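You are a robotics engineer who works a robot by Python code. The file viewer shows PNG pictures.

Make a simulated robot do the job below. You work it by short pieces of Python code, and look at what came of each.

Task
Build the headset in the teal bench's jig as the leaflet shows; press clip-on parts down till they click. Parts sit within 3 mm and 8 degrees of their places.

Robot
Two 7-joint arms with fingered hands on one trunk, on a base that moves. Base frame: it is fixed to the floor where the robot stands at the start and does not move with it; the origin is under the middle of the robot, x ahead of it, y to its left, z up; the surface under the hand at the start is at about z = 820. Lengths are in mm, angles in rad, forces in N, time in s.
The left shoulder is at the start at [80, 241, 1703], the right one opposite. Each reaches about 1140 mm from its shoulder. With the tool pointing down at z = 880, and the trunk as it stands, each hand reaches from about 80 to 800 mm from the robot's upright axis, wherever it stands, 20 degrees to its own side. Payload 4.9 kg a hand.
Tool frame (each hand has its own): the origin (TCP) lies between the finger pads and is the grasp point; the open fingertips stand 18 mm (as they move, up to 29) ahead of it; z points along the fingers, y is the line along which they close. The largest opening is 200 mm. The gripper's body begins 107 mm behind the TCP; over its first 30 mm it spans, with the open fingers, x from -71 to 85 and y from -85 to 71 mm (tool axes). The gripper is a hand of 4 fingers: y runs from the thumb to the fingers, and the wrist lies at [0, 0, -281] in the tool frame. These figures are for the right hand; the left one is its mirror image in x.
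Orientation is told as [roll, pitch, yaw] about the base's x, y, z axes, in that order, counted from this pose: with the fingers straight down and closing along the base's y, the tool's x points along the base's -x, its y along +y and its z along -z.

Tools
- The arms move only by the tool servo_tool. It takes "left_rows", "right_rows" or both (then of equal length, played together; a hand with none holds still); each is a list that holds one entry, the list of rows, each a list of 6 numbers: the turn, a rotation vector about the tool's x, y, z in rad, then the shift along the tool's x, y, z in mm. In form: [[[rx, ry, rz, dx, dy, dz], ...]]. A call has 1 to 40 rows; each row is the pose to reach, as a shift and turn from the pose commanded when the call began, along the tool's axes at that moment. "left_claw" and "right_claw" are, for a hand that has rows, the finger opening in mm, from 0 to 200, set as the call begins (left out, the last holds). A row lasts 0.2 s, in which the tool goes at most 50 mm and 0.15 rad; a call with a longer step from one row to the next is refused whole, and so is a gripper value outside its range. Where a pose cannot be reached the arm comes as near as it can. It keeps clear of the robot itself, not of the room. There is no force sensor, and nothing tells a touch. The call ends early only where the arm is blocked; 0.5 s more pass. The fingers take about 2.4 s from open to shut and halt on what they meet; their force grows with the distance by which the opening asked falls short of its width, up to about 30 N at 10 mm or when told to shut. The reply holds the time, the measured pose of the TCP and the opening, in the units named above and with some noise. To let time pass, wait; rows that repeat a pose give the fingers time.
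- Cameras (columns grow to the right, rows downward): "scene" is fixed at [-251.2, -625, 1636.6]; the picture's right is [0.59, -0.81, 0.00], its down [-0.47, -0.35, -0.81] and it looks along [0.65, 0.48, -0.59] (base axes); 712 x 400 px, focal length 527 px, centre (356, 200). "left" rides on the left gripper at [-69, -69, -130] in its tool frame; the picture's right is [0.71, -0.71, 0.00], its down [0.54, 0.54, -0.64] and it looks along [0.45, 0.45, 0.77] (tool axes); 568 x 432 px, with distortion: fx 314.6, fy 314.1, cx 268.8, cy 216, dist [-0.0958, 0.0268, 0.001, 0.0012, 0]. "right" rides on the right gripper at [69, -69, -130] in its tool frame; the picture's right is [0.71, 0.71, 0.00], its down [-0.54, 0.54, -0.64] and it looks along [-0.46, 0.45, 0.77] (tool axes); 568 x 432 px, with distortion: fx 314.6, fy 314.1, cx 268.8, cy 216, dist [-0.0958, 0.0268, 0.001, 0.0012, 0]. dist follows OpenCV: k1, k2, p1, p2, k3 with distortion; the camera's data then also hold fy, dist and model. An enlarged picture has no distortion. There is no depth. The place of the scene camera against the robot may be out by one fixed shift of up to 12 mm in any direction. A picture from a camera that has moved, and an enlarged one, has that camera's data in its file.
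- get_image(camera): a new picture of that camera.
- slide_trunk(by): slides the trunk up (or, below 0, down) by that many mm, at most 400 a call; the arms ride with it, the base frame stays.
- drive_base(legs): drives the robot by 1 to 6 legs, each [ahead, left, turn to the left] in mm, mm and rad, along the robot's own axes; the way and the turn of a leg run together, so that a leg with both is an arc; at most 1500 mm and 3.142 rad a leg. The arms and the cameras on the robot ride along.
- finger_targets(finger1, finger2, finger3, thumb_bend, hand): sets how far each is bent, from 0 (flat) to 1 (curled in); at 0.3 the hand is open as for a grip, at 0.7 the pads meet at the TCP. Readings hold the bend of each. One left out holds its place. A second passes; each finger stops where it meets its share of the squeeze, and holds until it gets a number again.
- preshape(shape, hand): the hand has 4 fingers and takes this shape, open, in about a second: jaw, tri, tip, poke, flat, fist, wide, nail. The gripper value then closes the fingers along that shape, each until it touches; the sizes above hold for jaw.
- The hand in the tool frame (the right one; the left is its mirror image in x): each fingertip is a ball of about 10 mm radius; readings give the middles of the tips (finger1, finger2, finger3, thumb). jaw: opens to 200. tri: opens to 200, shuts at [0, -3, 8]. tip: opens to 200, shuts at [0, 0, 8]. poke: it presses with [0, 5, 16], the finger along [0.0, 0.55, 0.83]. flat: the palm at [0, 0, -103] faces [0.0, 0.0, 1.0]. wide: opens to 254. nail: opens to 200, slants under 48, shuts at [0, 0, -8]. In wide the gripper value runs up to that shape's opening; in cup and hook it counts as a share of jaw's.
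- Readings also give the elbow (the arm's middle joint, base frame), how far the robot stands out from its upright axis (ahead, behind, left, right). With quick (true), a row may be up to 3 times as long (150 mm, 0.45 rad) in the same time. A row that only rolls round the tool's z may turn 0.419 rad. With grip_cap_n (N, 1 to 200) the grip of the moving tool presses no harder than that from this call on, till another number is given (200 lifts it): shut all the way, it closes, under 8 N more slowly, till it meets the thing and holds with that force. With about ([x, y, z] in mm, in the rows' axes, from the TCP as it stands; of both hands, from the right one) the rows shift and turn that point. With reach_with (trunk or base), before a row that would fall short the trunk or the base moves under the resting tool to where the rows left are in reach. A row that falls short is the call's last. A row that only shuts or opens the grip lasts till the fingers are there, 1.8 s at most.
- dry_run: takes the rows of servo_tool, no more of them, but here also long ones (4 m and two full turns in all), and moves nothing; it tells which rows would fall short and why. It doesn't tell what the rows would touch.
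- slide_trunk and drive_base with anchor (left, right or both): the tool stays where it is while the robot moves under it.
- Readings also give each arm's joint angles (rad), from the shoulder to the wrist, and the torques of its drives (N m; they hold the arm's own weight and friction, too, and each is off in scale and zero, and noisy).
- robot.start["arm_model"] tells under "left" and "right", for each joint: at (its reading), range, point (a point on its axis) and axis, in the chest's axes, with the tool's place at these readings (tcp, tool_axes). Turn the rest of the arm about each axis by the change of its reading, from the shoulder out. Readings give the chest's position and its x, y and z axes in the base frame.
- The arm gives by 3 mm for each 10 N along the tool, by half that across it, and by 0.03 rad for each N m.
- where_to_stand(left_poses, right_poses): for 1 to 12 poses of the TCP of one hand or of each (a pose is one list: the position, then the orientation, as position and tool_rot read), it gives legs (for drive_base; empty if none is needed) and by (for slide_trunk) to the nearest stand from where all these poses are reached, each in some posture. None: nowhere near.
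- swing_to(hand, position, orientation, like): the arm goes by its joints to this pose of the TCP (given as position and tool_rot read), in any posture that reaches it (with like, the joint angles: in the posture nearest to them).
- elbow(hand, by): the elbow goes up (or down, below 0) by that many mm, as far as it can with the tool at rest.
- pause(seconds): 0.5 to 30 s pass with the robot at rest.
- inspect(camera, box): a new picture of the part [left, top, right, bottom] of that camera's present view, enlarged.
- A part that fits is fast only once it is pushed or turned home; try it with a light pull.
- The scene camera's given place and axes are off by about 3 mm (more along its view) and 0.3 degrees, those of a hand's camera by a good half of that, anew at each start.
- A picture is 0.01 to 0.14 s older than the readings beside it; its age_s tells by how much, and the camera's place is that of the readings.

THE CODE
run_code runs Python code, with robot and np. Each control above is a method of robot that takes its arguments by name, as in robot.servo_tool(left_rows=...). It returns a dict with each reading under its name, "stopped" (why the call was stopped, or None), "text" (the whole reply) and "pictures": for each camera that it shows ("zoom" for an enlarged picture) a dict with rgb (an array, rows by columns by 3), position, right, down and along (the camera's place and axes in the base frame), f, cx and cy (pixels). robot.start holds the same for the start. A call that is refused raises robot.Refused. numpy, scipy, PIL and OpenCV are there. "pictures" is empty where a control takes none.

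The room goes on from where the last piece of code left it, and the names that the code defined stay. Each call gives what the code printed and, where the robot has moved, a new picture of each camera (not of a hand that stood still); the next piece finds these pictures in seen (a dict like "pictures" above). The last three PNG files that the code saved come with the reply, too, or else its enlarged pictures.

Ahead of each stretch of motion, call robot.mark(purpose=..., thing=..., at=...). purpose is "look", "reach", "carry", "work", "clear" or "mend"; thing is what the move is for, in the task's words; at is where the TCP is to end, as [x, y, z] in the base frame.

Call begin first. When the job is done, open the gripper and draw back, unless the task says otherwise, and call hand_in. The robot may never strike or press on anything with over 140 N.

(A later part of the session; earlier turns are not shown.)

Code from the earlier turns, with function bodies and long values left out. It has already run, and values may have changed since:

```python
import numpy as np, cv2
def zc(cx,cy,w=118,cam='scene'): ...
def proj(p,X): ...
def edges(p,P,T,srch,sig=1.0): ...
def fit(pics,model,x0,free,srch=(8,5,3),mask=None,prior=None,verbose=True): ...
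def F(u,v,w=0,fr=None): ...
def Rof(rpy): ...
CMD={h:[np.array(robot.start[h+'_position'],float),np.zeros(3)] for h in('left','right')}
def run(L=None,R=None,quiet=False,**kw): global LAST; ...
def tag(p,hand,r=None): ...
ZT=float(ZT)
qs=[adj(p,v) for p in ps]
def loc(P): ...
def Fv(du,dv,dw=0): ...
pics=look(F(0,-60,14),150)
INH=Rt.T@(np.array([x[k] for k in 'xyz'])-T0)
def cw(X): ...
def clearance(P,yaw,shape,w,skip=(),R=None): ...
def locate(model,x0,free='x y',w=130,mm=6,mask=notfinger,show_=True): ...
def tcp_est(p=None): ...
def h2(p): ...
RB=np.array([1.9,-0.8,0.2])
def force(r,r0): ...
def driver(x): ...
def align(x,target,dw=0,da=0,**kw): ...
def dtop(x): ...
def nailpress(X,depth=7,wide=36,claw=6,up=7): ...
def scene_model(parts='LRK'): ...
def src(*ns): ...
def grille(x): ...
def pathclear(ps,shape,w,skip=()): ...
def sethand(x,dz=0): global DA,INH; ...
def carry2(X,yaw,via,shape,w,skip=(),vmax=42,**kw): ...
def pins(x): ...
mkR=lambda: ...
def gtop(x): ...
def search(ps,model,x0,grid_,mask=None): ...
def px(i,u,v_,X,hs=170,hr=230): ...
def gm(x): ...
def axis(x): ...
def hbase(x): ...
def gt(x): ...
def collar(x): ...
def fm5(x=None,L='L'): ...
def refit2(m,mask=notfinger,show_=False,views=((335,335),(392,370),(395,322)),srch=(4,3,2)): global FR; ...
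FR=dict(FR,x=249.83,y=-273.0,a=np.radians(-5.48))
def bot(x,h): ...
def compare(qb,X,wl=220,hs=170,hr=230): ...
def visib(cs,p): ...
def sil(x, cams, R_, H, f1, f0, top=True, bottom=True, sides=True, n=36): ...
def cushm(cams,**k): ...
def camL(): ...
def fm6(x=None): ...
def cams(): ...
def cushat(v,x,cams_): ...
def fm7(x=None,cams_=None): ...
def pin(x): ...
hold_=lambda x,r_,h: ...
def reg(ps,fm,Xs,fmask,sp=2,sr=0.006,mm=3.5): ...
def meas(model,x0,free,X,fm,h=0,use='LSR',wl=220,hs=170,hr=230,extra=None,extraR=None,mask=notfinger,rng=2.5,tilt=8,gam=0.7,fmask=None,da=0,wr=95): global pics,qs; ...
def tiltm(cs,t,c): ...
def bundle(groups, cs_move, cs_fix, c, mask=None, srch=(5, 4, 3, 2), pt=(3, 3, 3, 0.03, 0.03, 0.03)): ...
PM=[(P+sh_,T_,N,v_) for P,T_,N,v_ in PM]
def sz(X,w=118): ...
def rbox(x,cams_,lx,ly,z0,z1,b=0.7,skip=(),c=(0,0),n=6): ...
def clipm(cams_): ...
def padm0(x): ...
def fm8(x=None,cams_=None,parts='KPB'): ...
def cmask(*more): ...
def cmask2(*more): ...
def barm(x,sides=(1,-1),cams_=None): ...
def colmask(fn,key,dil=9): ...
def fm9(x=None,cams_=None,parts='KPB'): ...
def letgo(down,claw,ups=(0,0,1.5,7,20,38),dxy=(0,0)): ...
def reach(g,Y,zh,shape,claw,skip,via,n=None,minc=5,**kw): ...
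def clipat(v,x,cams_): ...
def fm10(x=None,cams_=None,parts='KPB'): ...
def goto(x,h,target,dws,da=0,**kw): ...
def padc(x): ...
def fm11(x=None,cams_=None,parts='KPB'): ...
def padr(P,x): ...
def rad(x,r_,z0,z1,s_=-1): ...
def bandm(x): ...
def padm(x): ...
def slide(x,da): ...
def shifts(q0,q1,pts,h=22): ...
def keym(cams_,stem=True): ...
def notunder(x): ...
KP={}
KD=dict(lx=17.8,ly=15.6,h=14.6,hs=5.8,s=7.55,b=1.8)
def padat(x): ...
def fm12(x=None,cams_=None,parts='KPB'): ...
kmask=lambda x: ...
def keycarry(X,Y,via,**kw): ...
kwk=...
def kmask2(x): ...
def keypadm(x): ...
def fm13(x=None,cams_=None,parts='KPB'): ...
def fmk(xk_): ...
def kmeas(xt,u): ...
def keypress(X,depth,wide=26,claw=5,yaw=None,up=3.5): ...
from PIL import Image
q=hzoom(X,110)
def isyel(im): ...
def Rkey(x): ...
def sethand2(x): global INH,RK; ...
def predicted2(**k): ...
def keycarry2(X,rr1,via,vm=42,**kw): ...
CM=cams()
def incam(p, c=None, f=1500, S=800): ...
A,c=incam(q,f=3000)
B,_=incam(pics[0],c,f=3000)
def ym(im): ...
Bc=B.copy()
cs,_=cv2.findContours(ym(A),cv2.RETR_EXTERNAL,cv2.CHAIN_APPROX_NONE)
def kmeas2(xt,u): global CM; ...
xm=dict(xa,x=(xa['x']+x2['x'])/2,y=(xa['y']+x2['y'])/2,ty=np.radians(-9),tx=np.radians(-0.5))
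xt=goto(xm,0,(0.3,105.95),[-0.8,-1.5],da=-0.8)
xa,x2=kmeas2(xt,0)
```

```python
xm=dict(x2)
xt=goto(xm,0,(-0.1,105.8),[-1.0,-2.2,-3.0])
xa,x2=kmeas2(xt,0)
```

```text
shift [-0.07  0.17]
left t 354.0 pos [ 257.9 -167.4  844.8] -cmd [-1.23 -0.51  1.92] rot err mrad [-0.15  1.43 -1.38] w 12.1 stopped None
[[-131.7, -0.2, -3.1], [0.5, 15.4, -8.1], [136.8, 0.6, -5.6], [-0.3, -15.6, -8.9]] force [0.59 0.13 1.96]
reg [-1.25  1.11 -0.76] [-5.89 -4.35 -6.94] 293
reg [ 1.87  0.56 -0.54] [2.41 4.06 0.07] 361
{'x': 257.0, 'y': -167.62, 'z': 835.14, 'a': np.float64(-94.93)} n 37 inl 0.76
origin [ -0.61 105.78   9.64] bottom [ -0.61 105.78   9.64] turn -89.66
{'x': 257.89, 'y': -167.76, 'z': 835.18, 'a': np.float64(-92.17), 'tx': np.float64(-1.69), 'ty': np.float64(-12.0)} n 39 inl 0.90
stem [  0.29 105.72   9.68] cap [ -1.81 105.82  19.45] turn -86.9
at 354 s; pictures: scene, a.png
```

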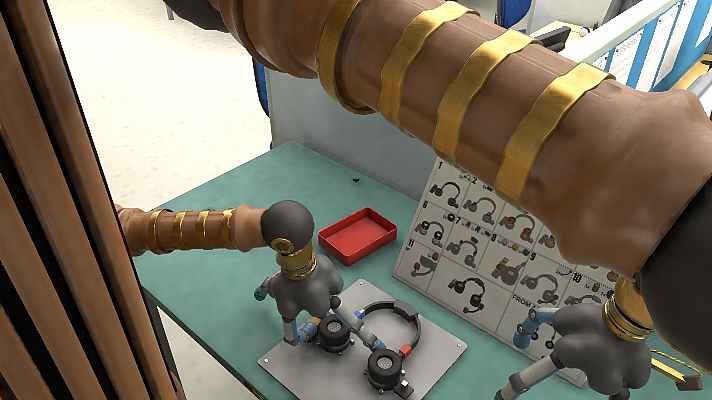

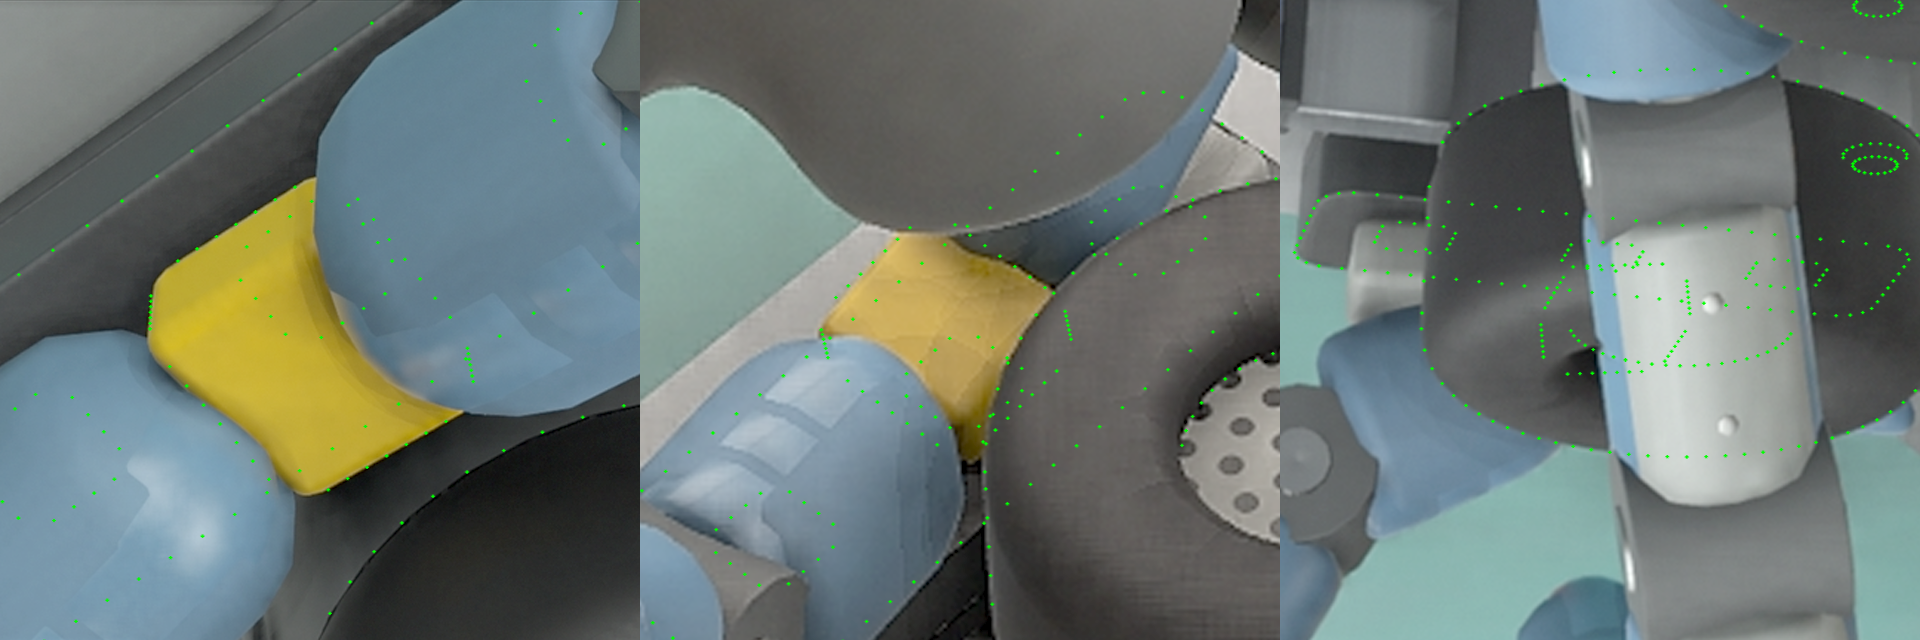

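```python
P0,rr=CMD['left']; S0=P0+Rof(rr)@INH
rA=np.array([rr[0],0,FR['a']+np.radians(-270+14.2)]); PA=S0-Rof(rA)@INH
robot.mark(purpose='clear',thing='yellow key',at=[float(v) for v in cw(F(0,105.9,31))])
run([(PA,rA)],quiet=True)
rB=np.array([0,0,FR['a']+np.radians(-270+17)]); PB=cw(F(-0.5,105.9,30.5))
ps=[(PA+[0,0,0.5],rA),(PA+[0,0,1.2],rA),(PA+[0,0,4],rA),((PA+PB)/2+[0,0,3],(rA+rB)/2),(PB,rB)]
r0=run(ps,left_claw=25,grip_cap_n=20); print(r0['left_fingertips'])
xt=dict(x2,tx=0,ty=0,a=FR['a']+np.radians(-83)); xt.update(zip('xyz',F(0,105.9,7.85)))
CM=cams(); xa=meas(keym(CM,False),xt,'x y z a',F(0,106,20),fm13()+PM,use='LS',rng=1.5,mask=kmask2(xt),da=8,**kwk)
x2=fit(qs[:2],keym(CM,False),xa,'x y z a tx ty',mask=kmask2(xa),srch=(4,3,2),prior=dict(tx=0.05,ty=0.05)); print('stem',loc(bot(x2,0)),'cap',loc(bot(x2,-10)),'turn',round(np.degrees(x2['a']-FR['a']),1))
```

```text
left t 356.8 pos [ 261.2 -168.9  855.9] -cmd [ 0.38 -1.19  0.7 ] rot err mrad [ 4.69  1.99 -1.6 ] w 25.3 stopped None
[[-146.1, 0.3, -13.5], [-0.1, 23.4, -7.8], [146.0, 0.0, -12.7], [-0.3, -21.5, -8.1]]
reg [-0.61  0.46 -1.41] [-2.05  0.11 -2.2 ] 292
reg [ 1.15  0.5  -0.7 ] [ 1.05  2.11 -0.74] 405
{'x': 257.6, 'y': -167.4, 'z': 833.1, 'a': np.float64(-91.02)} n 41 inl 0.76
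origin [ -0.03 106.06   7.6 ] bottom [ -0.03 106.06   7.6 ] turn -85.76
{'x': 257.48, 'y': -167.76, 'z': 833.13, 'a': np.float64(-89.37), 'tx': np.float64(-1.69), 'ty': np.float64(0.47)} n 46 inl 0.89
stem [ -0.12 105.69   7.63] cap [ -0.07 105.99  17.62] turn -84.1
at 357 s; pictures: scene, left, a.png
```

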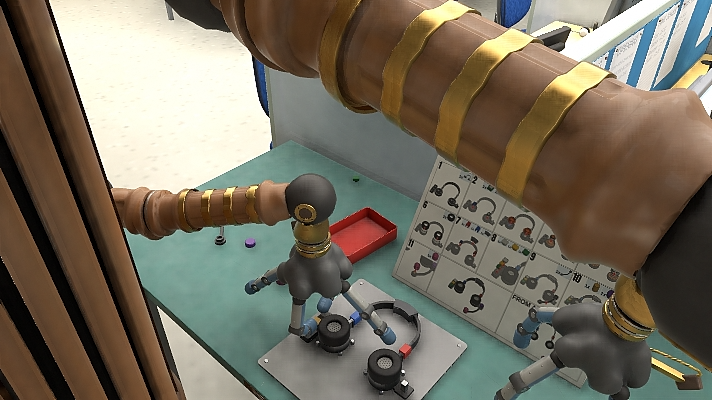

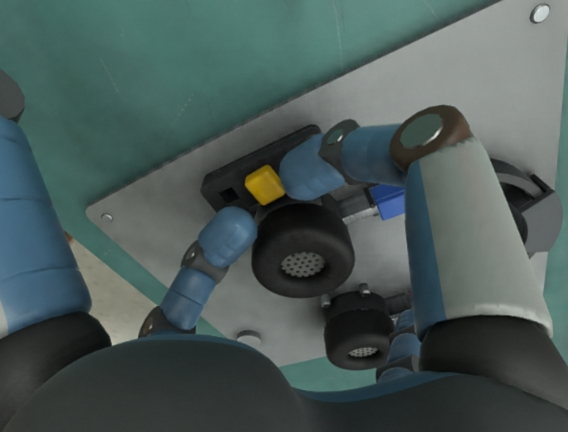

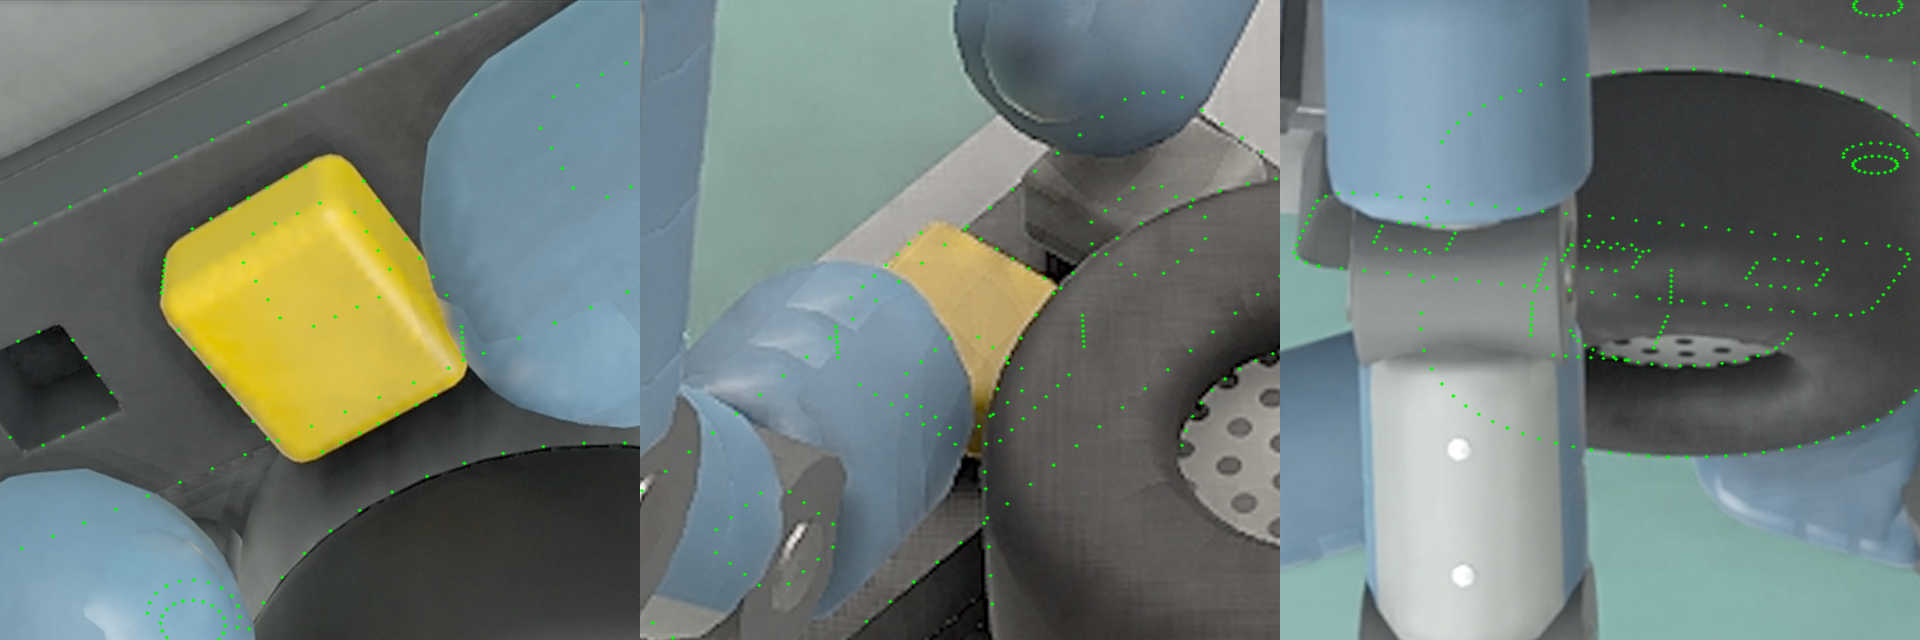

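```python
robot.mark(purpose='work',thing='yellow key',at=[float(v) for v in cw(F(0,105.9,20))])
P0,rr=CMD['left']; e=loc(tcp_est()-RB); print(e)
PC=P0+Fv(-0.5-e[0],106.0-e[1],0)
ps=[(P0,rr),(PC+[0,0,-1.5],rr),(PC+[0,0,-4.5],rr),(PC+[0,0,-8],rr),(PC+[0,0,-10],rr)]
r=run(ps,left_claw=0,grip_cap_n=10); print(r['left_fingertips'],force(r,r0),loc(tcp_est()-RB))
CM=cams(); xa=meas(keym(CM,False),xa,'x y z a',F(0,106,20),fm13()+PM,use='LS',rng=1.0,mask=kmask2(xt),da=6,**kwk)
```

```text
[  0.15 105.72  30.05]
left t 359.1 pos [ 259.5 -168.8  849.5] -cmd [-0.7  -1.43  4.3 ] rot err mrad [ 3.31  3.75 -1.6 ] w 0.0 stopped None
[[-120.9, 0.5, 3.8], [0.2, 6.7, -8.1], [119.1, 0.2, 3.5], [0.5, -5.6, -9.3]] [-0.41 -0.19  6.42] [ -0.65 106.02  22.69]
reg [-1.38 -0.05 -0.18] [-2.07 -3.82 -5.21] 248
reg [-2.41  1.39 -0.71] [-0.99 -7.88 -1.9 ] 407
{'x': 257.77, 'y': -167.24, 'z': 832.51, 'a': np.float64(-89.59)} n 17 inl 1.00
origin [  0.12 106.23   7.01] bottom [  0.12 106.23   7.01] turn -84.32
at 359 s; pictures: scene, left, a.png
```

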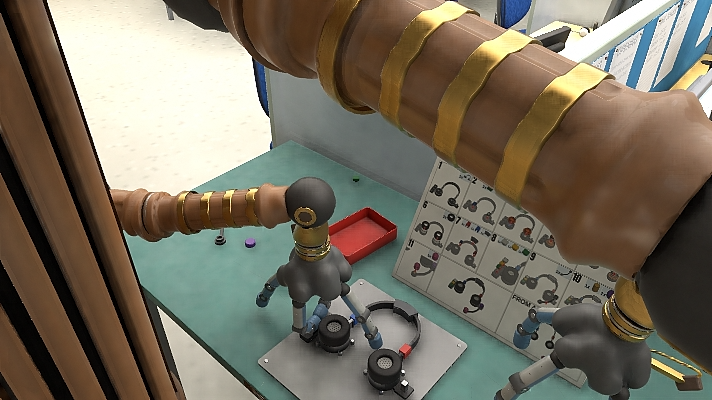

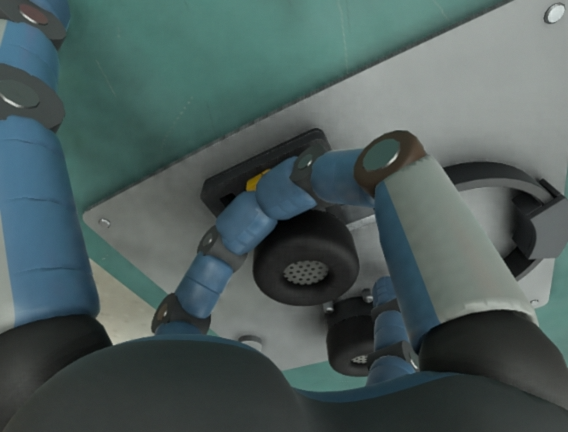

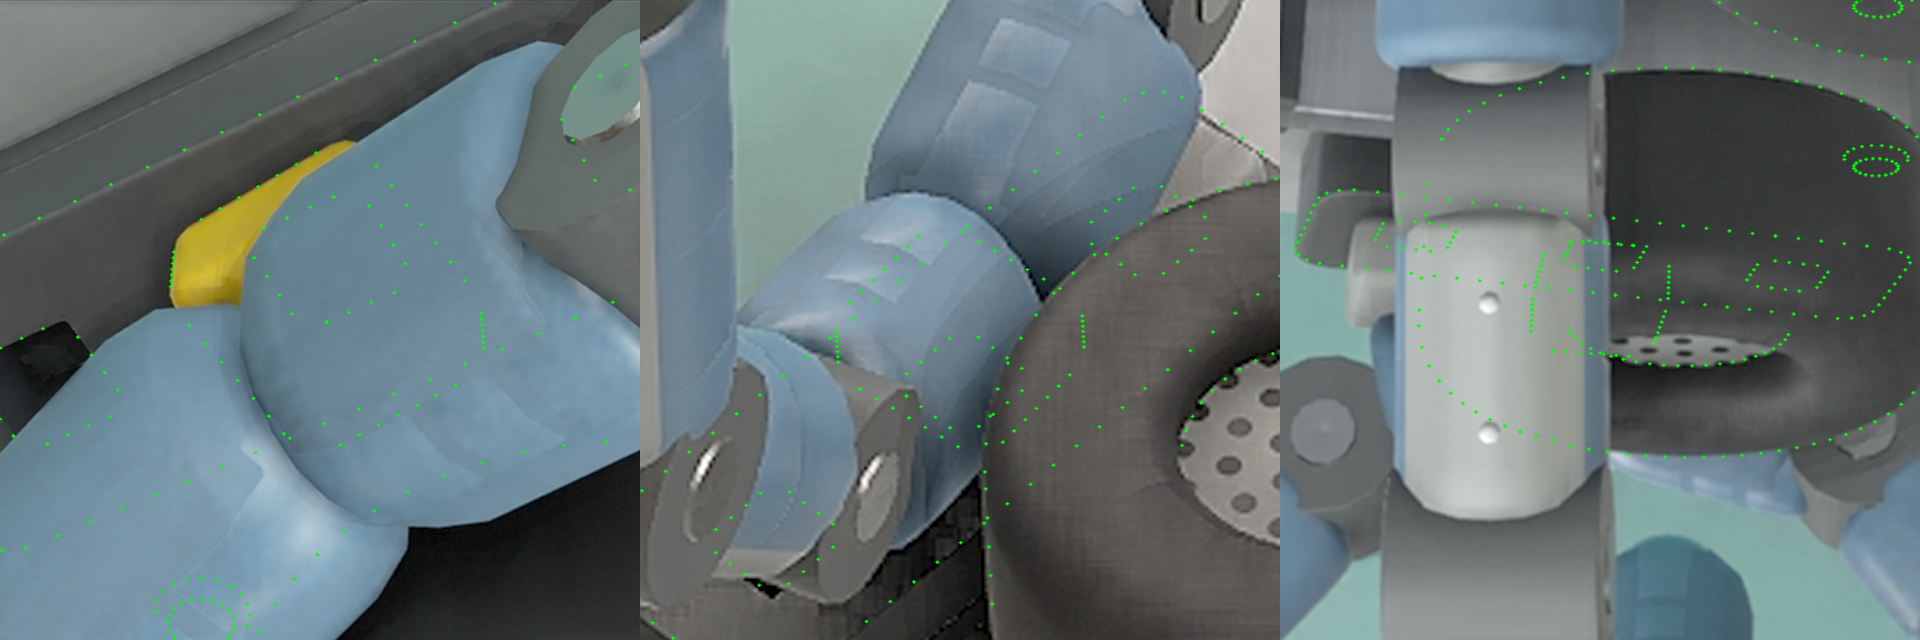

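```python
P0,rr=CMD['left']
ps=[(P0+[0,0,0.7],rr-[0,0,np.radians(2)]),(P0+[0,0,1.0],rr-[0,0,np.radians(5.5)]),(P0+[0,0,1.0],rr-[0,0,np.radians(7)])]
r=run(ps); print(r['left_fingertips'],force(r,r0),loc(tcp_est()-RB))
CM=cams(); xb=meas(keym(CM,False),xa,'x y a',F(0,106,20),fm13()+PM,use='L',rng=1.0,mask=kmask2(xt),da=8,**kwk)
```

```text
left t 360.1 pos [ 259.3 -168.7  849.6] -cmd [-0.9  -1.33  3.4 ] rot err mrad [-0.33  3.99  1.57] w 0.0 stopped None
[[-116.4, -0.1, 7.2], [0.2, 6.7, -8.1], [115.6, 0.3, 6.2], [0.5, -5.6, -9.3]] [ 0.54 -0.07  4.95] [ -0.66 105.91  22.99]
reg [-1.92  0.33 -0.21] [-2.27 -6.63 -4.05] 227
reg [-2.98  0.82  0.17] [-2.08 -9.26 -2.99] 388
{'x': 258.0, 'y': -167.3, 'a': np.float64(-89.85)} n 14 inl 1.00
origin [  0.35 106.19   7.01] bottom [  0.35 106.19   7.01] turn -84.59
at 360 s; pictures: scene, left, a.png
```

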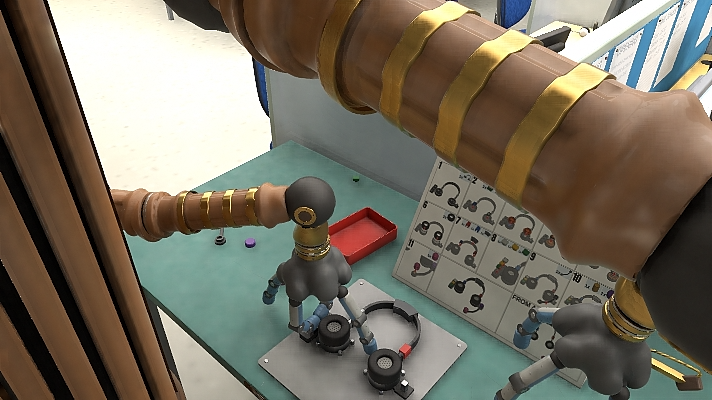

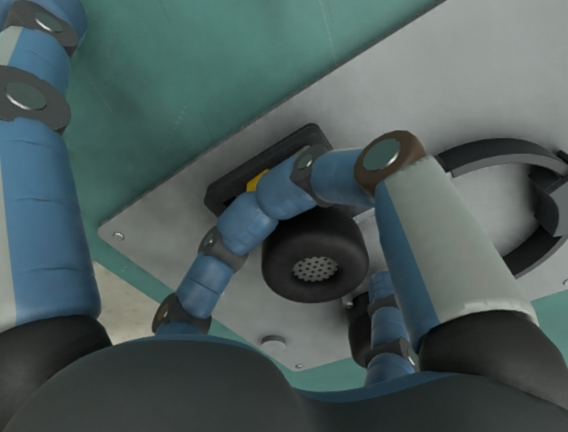

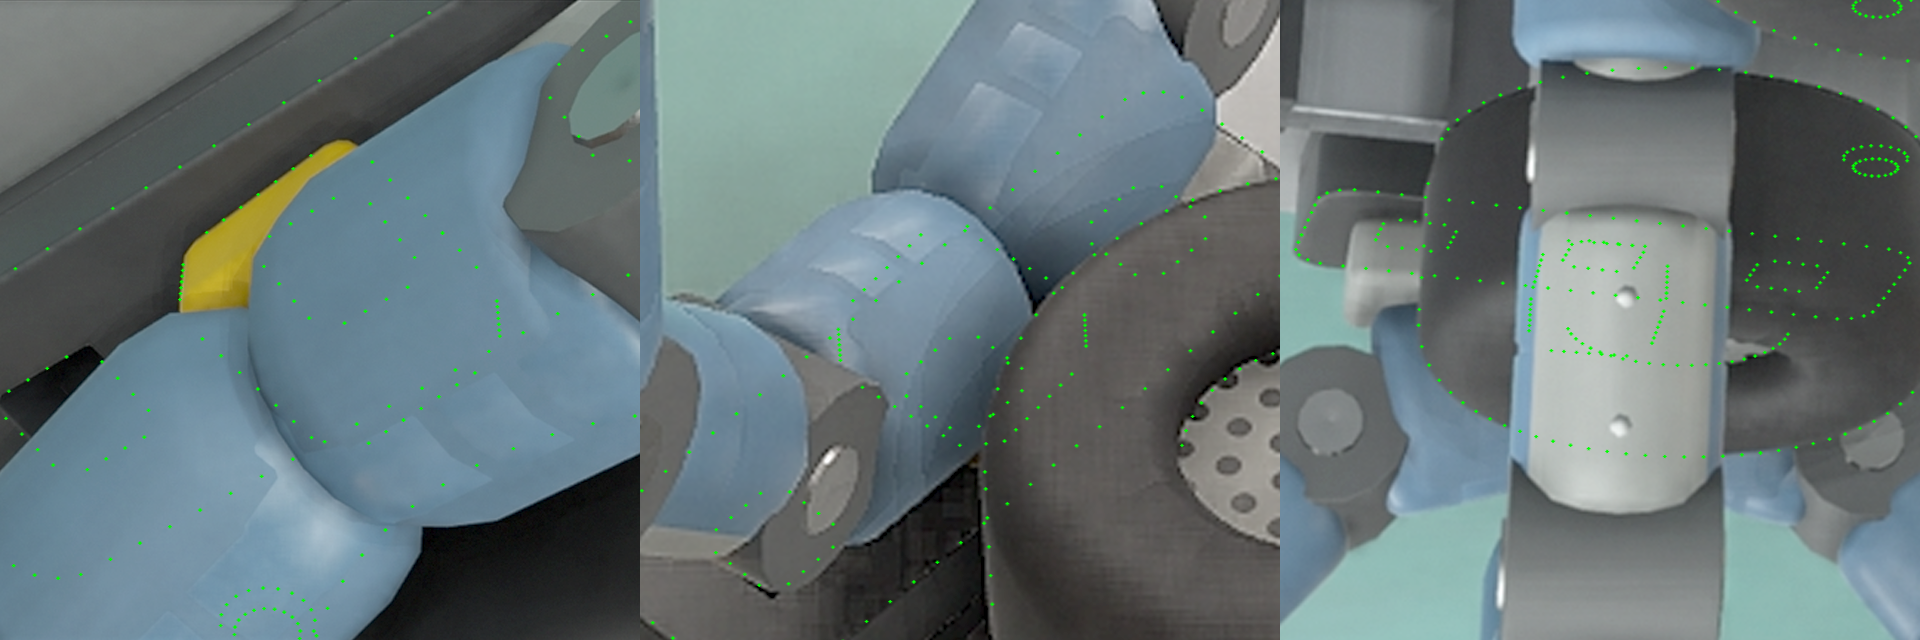

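```python
P0,rr=CMD['left']
r=run([(P0+[0,0,-2.5],rr),(P0+[0,0,-5],rr),(P0+[0,0,-6.5],rr)]); print(r['left_fingertips'],force(r,r0),loc(tcp_est()-RB),loc(np.array(r['left_position'])-RB))
CM=cams(); xb=meas(keym(CM,False),xb,'z a',F(0,106,20),fm13()+PM,use='L',rng=1.5,mask=kmask2(xt),da=4,**kwk)
```

```text
left t 361.0 pos [ 259.1 -167.9  847.7] -cmd [-1.1  -0.53  8.  ] rot err mrad [-2.24  2.83 -0.44] w 0.0 stopped None
[[-116.4, -0.1, 7.2], [-0.6, 6.9, -9.2], [115.6, 0.3, 6.2], [0.5, -5.6, -9.3]] [ 2.01 -2.99 13.91] [ -1.22 106.15  19.58] [ -0.46 106.32  22.  ]
reg [-1.54 -0.08  2.33] [-0.23 -4.76 -2.67] 216
reg [-3.36  0.88 -0.08] [-1.59 -9.7  -3.39] 388
{'z': 832.28, 'a': np.float64(-89.55)} n 10 inl 0.80
origin [  0.35 106.19   6.78] bottom [  0.35 106.19   6.78] turn -84.28
at 361 s; pictures: scene, a.png
```

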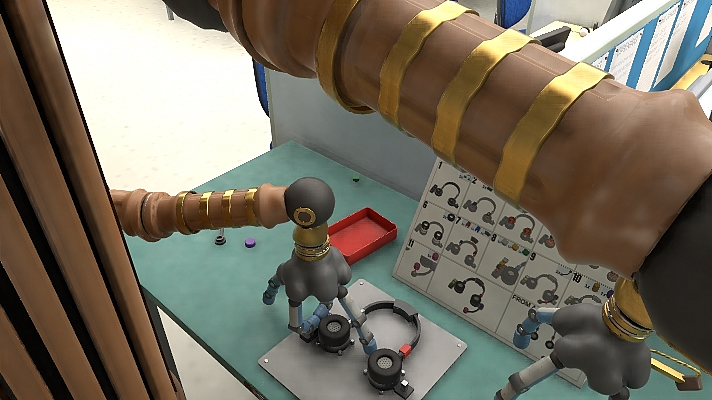

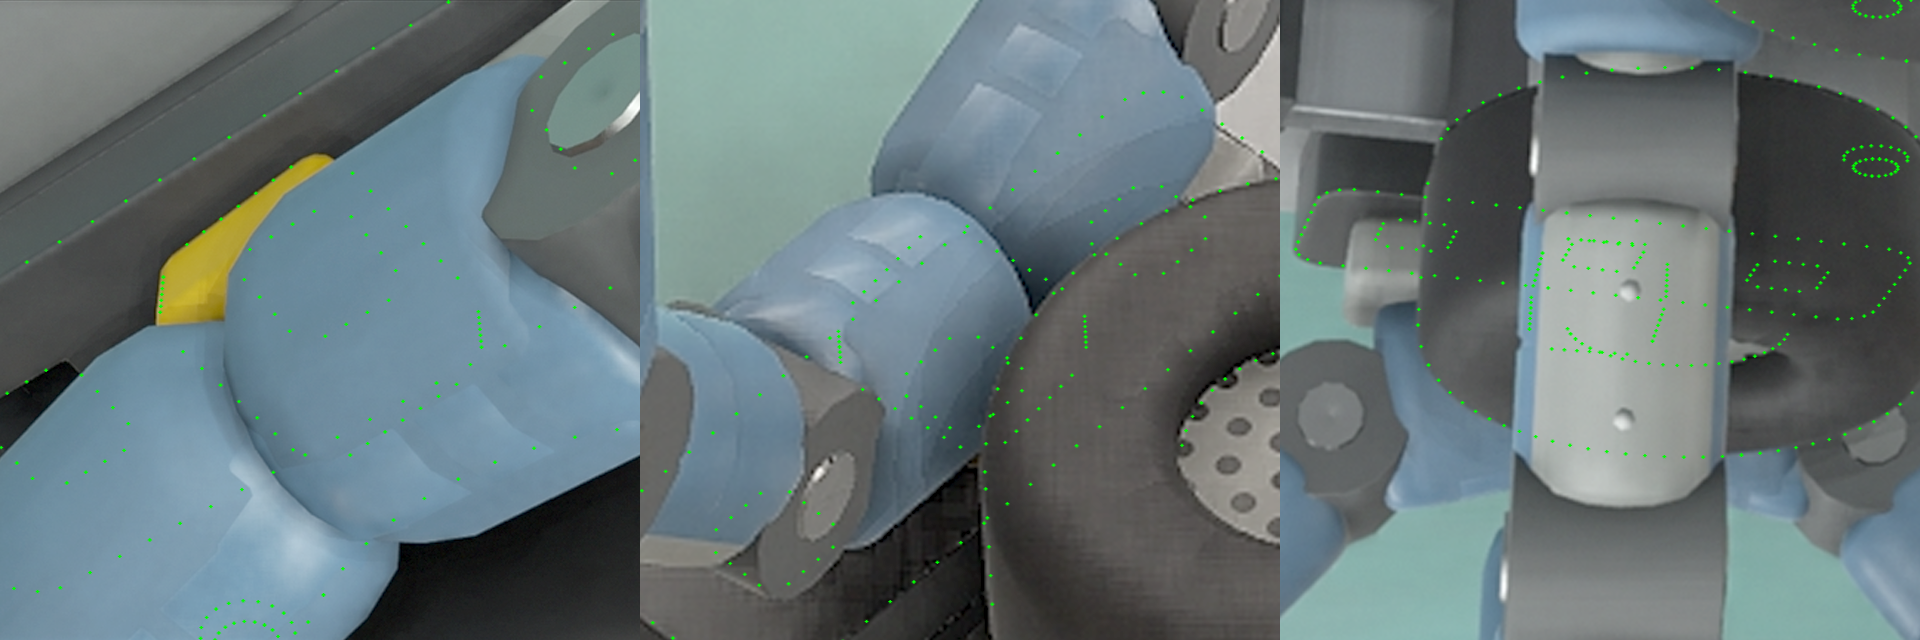

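```python
g=dict(KP['kgreen']); g.update({k:KD[k] for k in('lx','ly','h','hs','s')})
for a in range(-254,-240,2): print(a,[clearance([g['x'],g['y'],829.5],np.radians(a),'nail',w_,('kgreen',)) for w_ in(25,27)])
P0,rr=CMD['left']
robot.mark(purpose='clear',thing='yellow key',at=[float(v) for v in P0+[0,0,50]])
r=run([(P0+[0,0,d],rr) for d in(5,14,28,42,52)])
xt=dict(xb); xt.update(zip('xyz',F(0,106,6.5)))
CM=cams(); xy=meas(keym(CM,False),xt,'x y z a',F(12,106,18),fm13()+PM,use='LS',rng=1.0,mask=kmask2(xt),da=4,**kwk)
xg=dict(xt); xg.update(zip('xyz',F(24,106,6.3))); xg=fit(qs[:2],keym(CM,False),xg,'x y z a',mask=kmask2(xg),srch=(4,3,2)); print('grey',loc(bot(xg,0)),np.degrees(xg['a']-FR['a']))
```

```text
-254 [(-0.0, 'wall'), (-1.0, 'wall')]
-252 [(1.0, 'wall'), (-0.0, 'wall')]
-250 [(2.0, 'wall'), (1.0, 'wall')]
-248 [(2.0, 'wall'), (2.0, 'wall')]
-246 [(-3.0, 'wall'), (-3.0, 'wall')]
-244 [(-7.0, 'wall'), (-7.0, 'wall')]
-242 [(-12.0, 'wall'), (-12.0, 'wall')]
left t 362.4 pos [ 260.2 -167.8  892.3] -cmd [ 0.   -0.43  0.6 ] rot err mrad [1.66 4.15 1.57] w 0.0 stopped None
reg [-1.74  1.64 -1.3 ] [-6.49 -7.51 -7.45] 349
reg [-3.29  1.14 -0.32] [-1.64 -8.97 -3.24] 523
{'x': 257.4, 'y': -167.49, 'z': 831.88, 'a': np.float64(-88.99)} n 64 inl 0.66
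origin [ -0.22 105.94   6.38] bottom [ -0.22 105.94   6.38] turn -83.73
{'x': 281.22, 'y': -169.85, 'z': 831.8, 'a': np.float64(-87.81)} n 67 inl 0.82
grey [ 23.71 105.78   6.3 ] -82.54307854481327
at 362 s; pictures: scene, left, a.png
```

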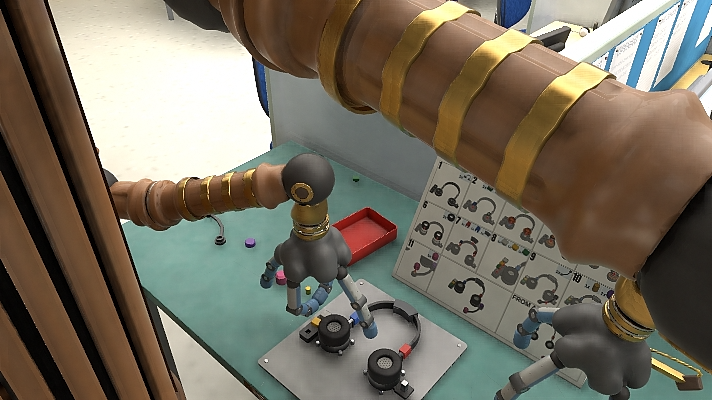

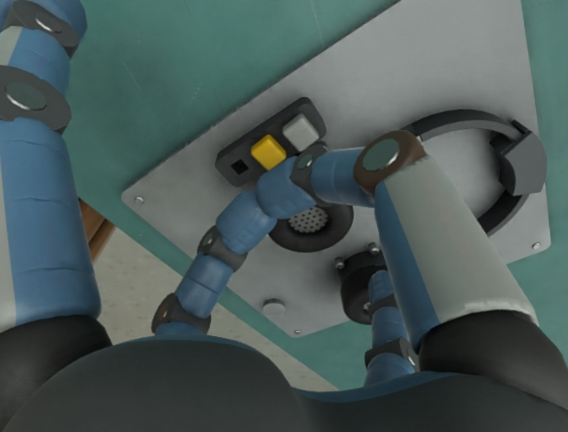

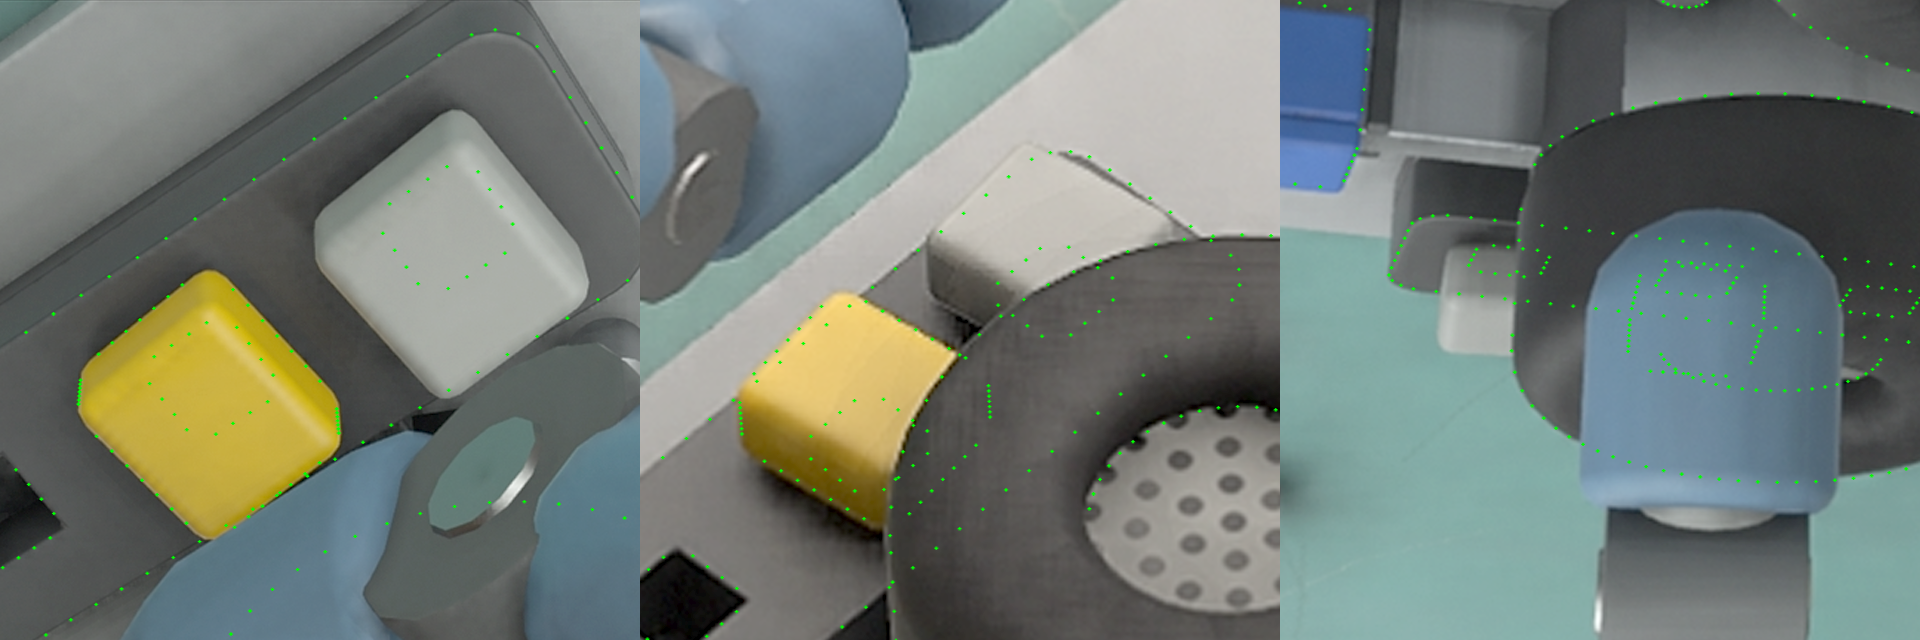

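```python
def rectw(p,u0,u1,v0,v1,w,k=12):
    U,V=np.meshgrid(np.arange(u0,u1,1/k),np.arange(v1,v0,-1/k)); P=np.stack([F(0,0,w)[i]+U*Fv(1,0,0)[i]+V*Fv(0,1,0)[i] for i in range(3)],-1)
    uv=proj(p,P.reshape(-1,3)).reshape(*U.shape,2).astype(np.float32); return cv2.remap(p['rgb'],uv[...,0],uv[...,1],cv2.INTER_CUBIC)
im=rectw(qs[0],-35,45,88,128,19,k=18); im=(255*(im/255.)**0.6).astype(np.uint8)
Image.fromarray(im).save('a.png')
# single-edge angles
def edgeang(p,A,B,sr=8,n=30):
    P=A+(B-A)*np.linspace(0,1,n)[:,None]; T=np.tile((B-A)/np.linalg.norm(B-A),(n,1)); e,nn,ok,b=edges(p,P,T,sr)
    d=(e[:,0:1]-p['cx'])/p['f']*np.array(p['right'])+(e[:,1:2]-p['cy'])/p['f']*np.array(p['down'])+np.array(p['along']); C=np.array(p['position'])
    Q=C+d*((A[2]-C[2])/d[:,2:3]); Q=np.array([loc(x_) for x_ in Q])[ok][:,:2]
    l=cv2.fitLine(Q.astype(np.float32),cv2.DIST_L1,0,0.01,0.01).ravel(); res=(Q-l[2:])@np.array([-l[1],l[0]])
    return round(float((np.degrees(np.arctan2(l[1],l[0]))+45)%90-45),2),round(float(np.median(np.abs(res))),3),int(ok.sum())
for nm,xx in(('yel',xy),('grey',xg)):
    for c in keym(CM[:1],False)(xx):
        if not isinstance(c[3],str) and abs(c[1][0][2])<0.5: print(nm,np.round(loc(c[0].mean(0)),1),edgeang(qs[0],c[0][0],c[0][-1],4))
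print('keypad',edgeang(qs[0],F(-15,120.6,11.7),F(30,120.6,11.7),12))
```

```text
yel [ -7.8 105.1  19.9] (5.56, 0.006, 30)
yel [  7.4 106.8  13.4] (5.7, 0.006, 30)
yel [ -1.2 114.7  13.4] (5.71, 0.006, 30)
yel [ 0.7 97.3 19.9] (4.44, 0.014, 30)
grey [ 16.  104.8  19.6] (5.86, 0.007, 30)
grey [ 31.4 106.8  13.5] (5.75, 0.006, 30)
grey [ 22.6 114.5  13.3] (5.7, 0.008, 30)
grey [24.8 97.1 19.8] (5.51, 0.01, 30)
keypad (-0.17, 0.007, 30)
at 362 s; pictures: a.png
```

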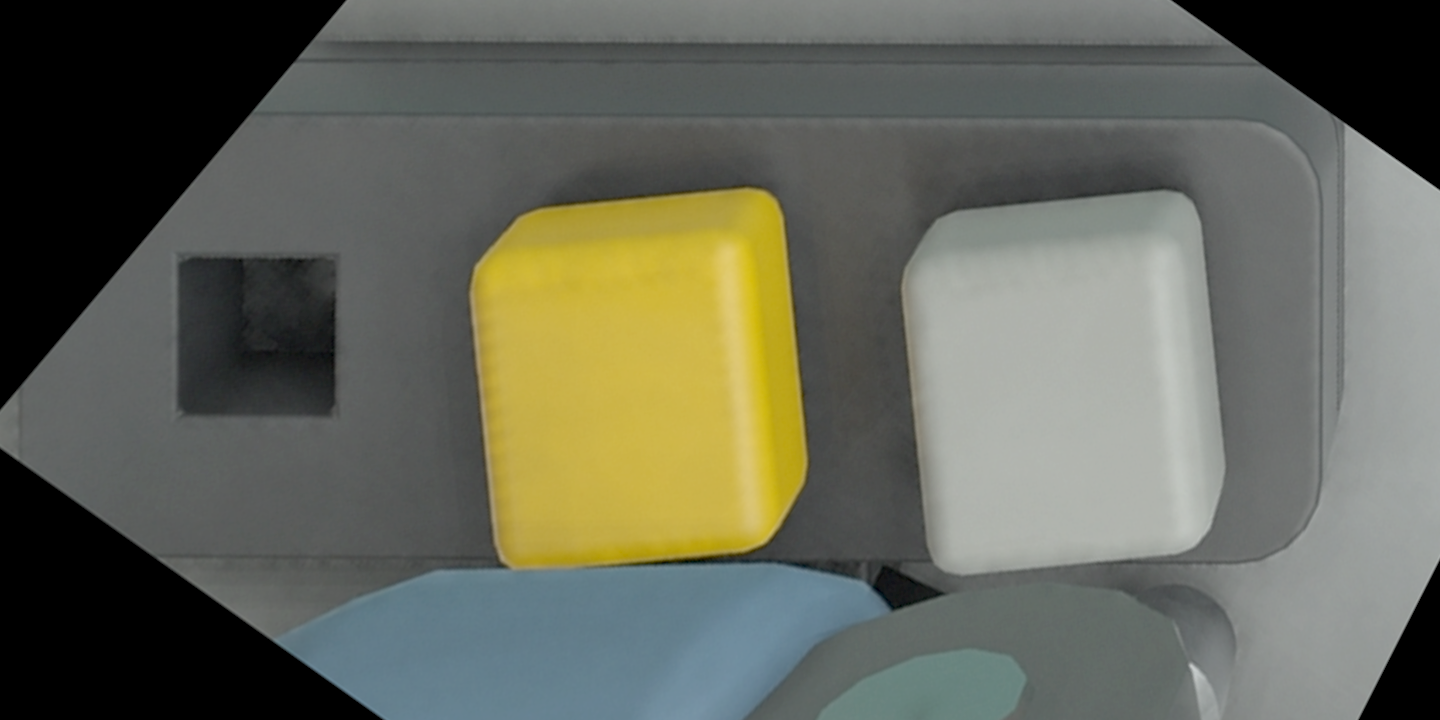

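```python
Yg=np.radians(-249)
robot.mark(purpose='reach',thing='green key',at=[float(g['x']),float(g['y']),829.5])
P0,rr=CMD['left']
via=[(np.array([330,-40,918.]),rr+[0,0,0.05]),(np.array([540,80,915.]),np.array([0,0,Yg]))]
r=reach(dict(g,x=g['x']-10),Yg,850,'nail',26,('kgreen',),via,left_claw=26,grip_cap_n=20)
CM=cams()
xk=locate(keym(CM,False),g,'x y a',w=110,mm=5)
print(xk['x'],xk['y'],np.degrees(xk['a']),tcp_est())
Image.fromarray(robot.get_image(camera='left')['pictures']['left']['rgb']).resize((1136,864)).save('b.png')
```

```text
16 rows (10.0, 'wall') every row is in reach
left t 366.0 pos [714.5  78.1 848.9] -cmd [ 0.7   0.11 -0.1 ] rot err mrad [2.44 2.01 1.69] w 25.8 stopped None
[[-145.4, 0.4, -11.9], [-0.2, 23.4, -8.0], [146.4, -0.2, -12.6], [0.3, -22.8, -8.2]]
{'x': 720.74, 'y': 76.61, 'a': np.float64(-53.56)} n 23 inl 1.00
720.7369698821982 76.60879985093088 -53.559814215336154 [713.12  77.73 849.73]
at 366 s; pictures: scene, left, a.png, b.png
```

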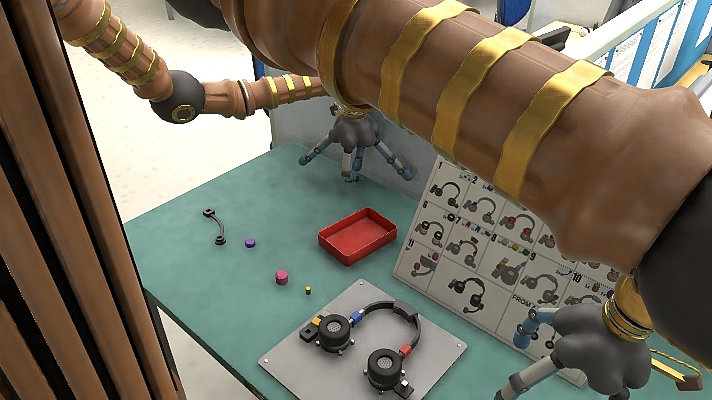

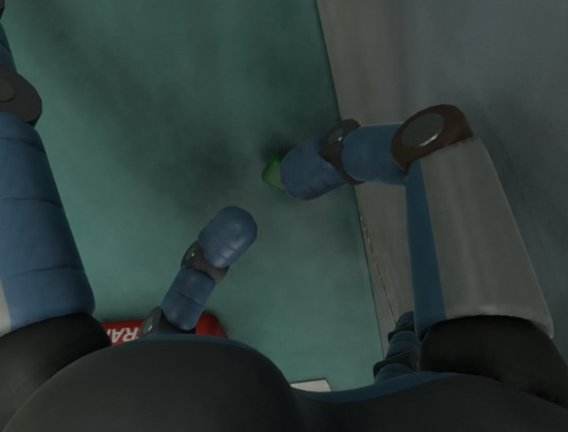

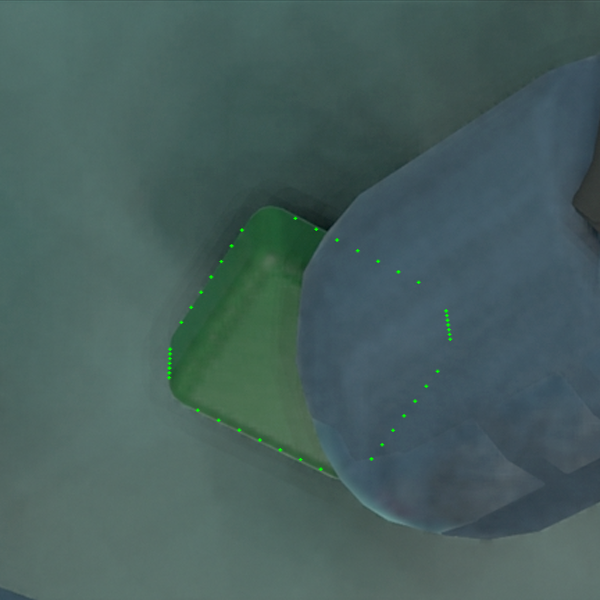

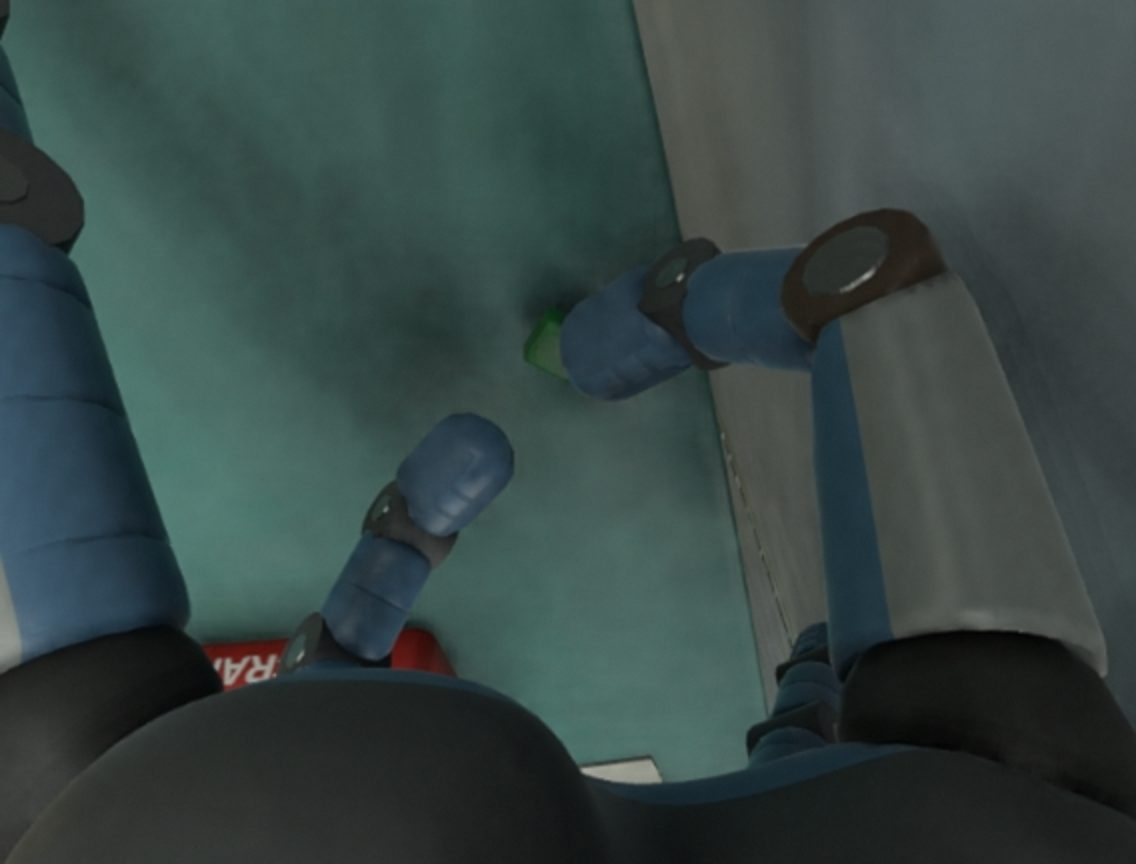

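```python
def bp(p,u,v,z):
    d=(u-p['cx'])/p['f']*np.array(p['right'])+(v-p['cy'])/p['f']*np.array(p['down'])+np.array(p['along']); C=np.array(p['position']); return C+d*(z-C[2])/d[2]
pz=h2(tag(zc(360,216,420,'left'),'left'))
Image.fromarray((255*(pz['rgb']/255.)**0.6).astype(np.uint8)).resize((1136,864)).save('a.png')
im=pz['rgb'].astype(int); tm=(im[...,1]-im[...,0]>12)&(im[...,1]>im[...,2])
for v in(10,40,70,100,260,290,320,350):
    us=np.where(tm[v])[0]; u=us.max(); P=bp(pz,u,v,ZT); print(v,u,np.round(P,1),round(763.5+0.097*(P[1]+324.5),1))
qS=sz([775,20,850],150); Image.fromarray((255*(qS['rgb']/255.)**0.7).astype(np.uint8)).resize((1424,800)).save('b.png'); print(pz['position'])
```

```text
10 490 [849.7  86.  819.3] 803.3
40 460 [840.1  78.8 819.3] 802.6
70 246 [761.7 100.6 819.3] 804.7
100 246 [758.3  88.3 819.3] 803.5
260 281 [750.5 -14.4 819.3] 793.6
290 287 [748.  -42.7 819.3] 790.8
320 343 [776.2 -89.1 819.3] 786.3
350 298 [ 741.1 -114.2  819.3] 783.9
[752.79 166.18 979.48]
at 366 s; pictures: a.png, b.png
```

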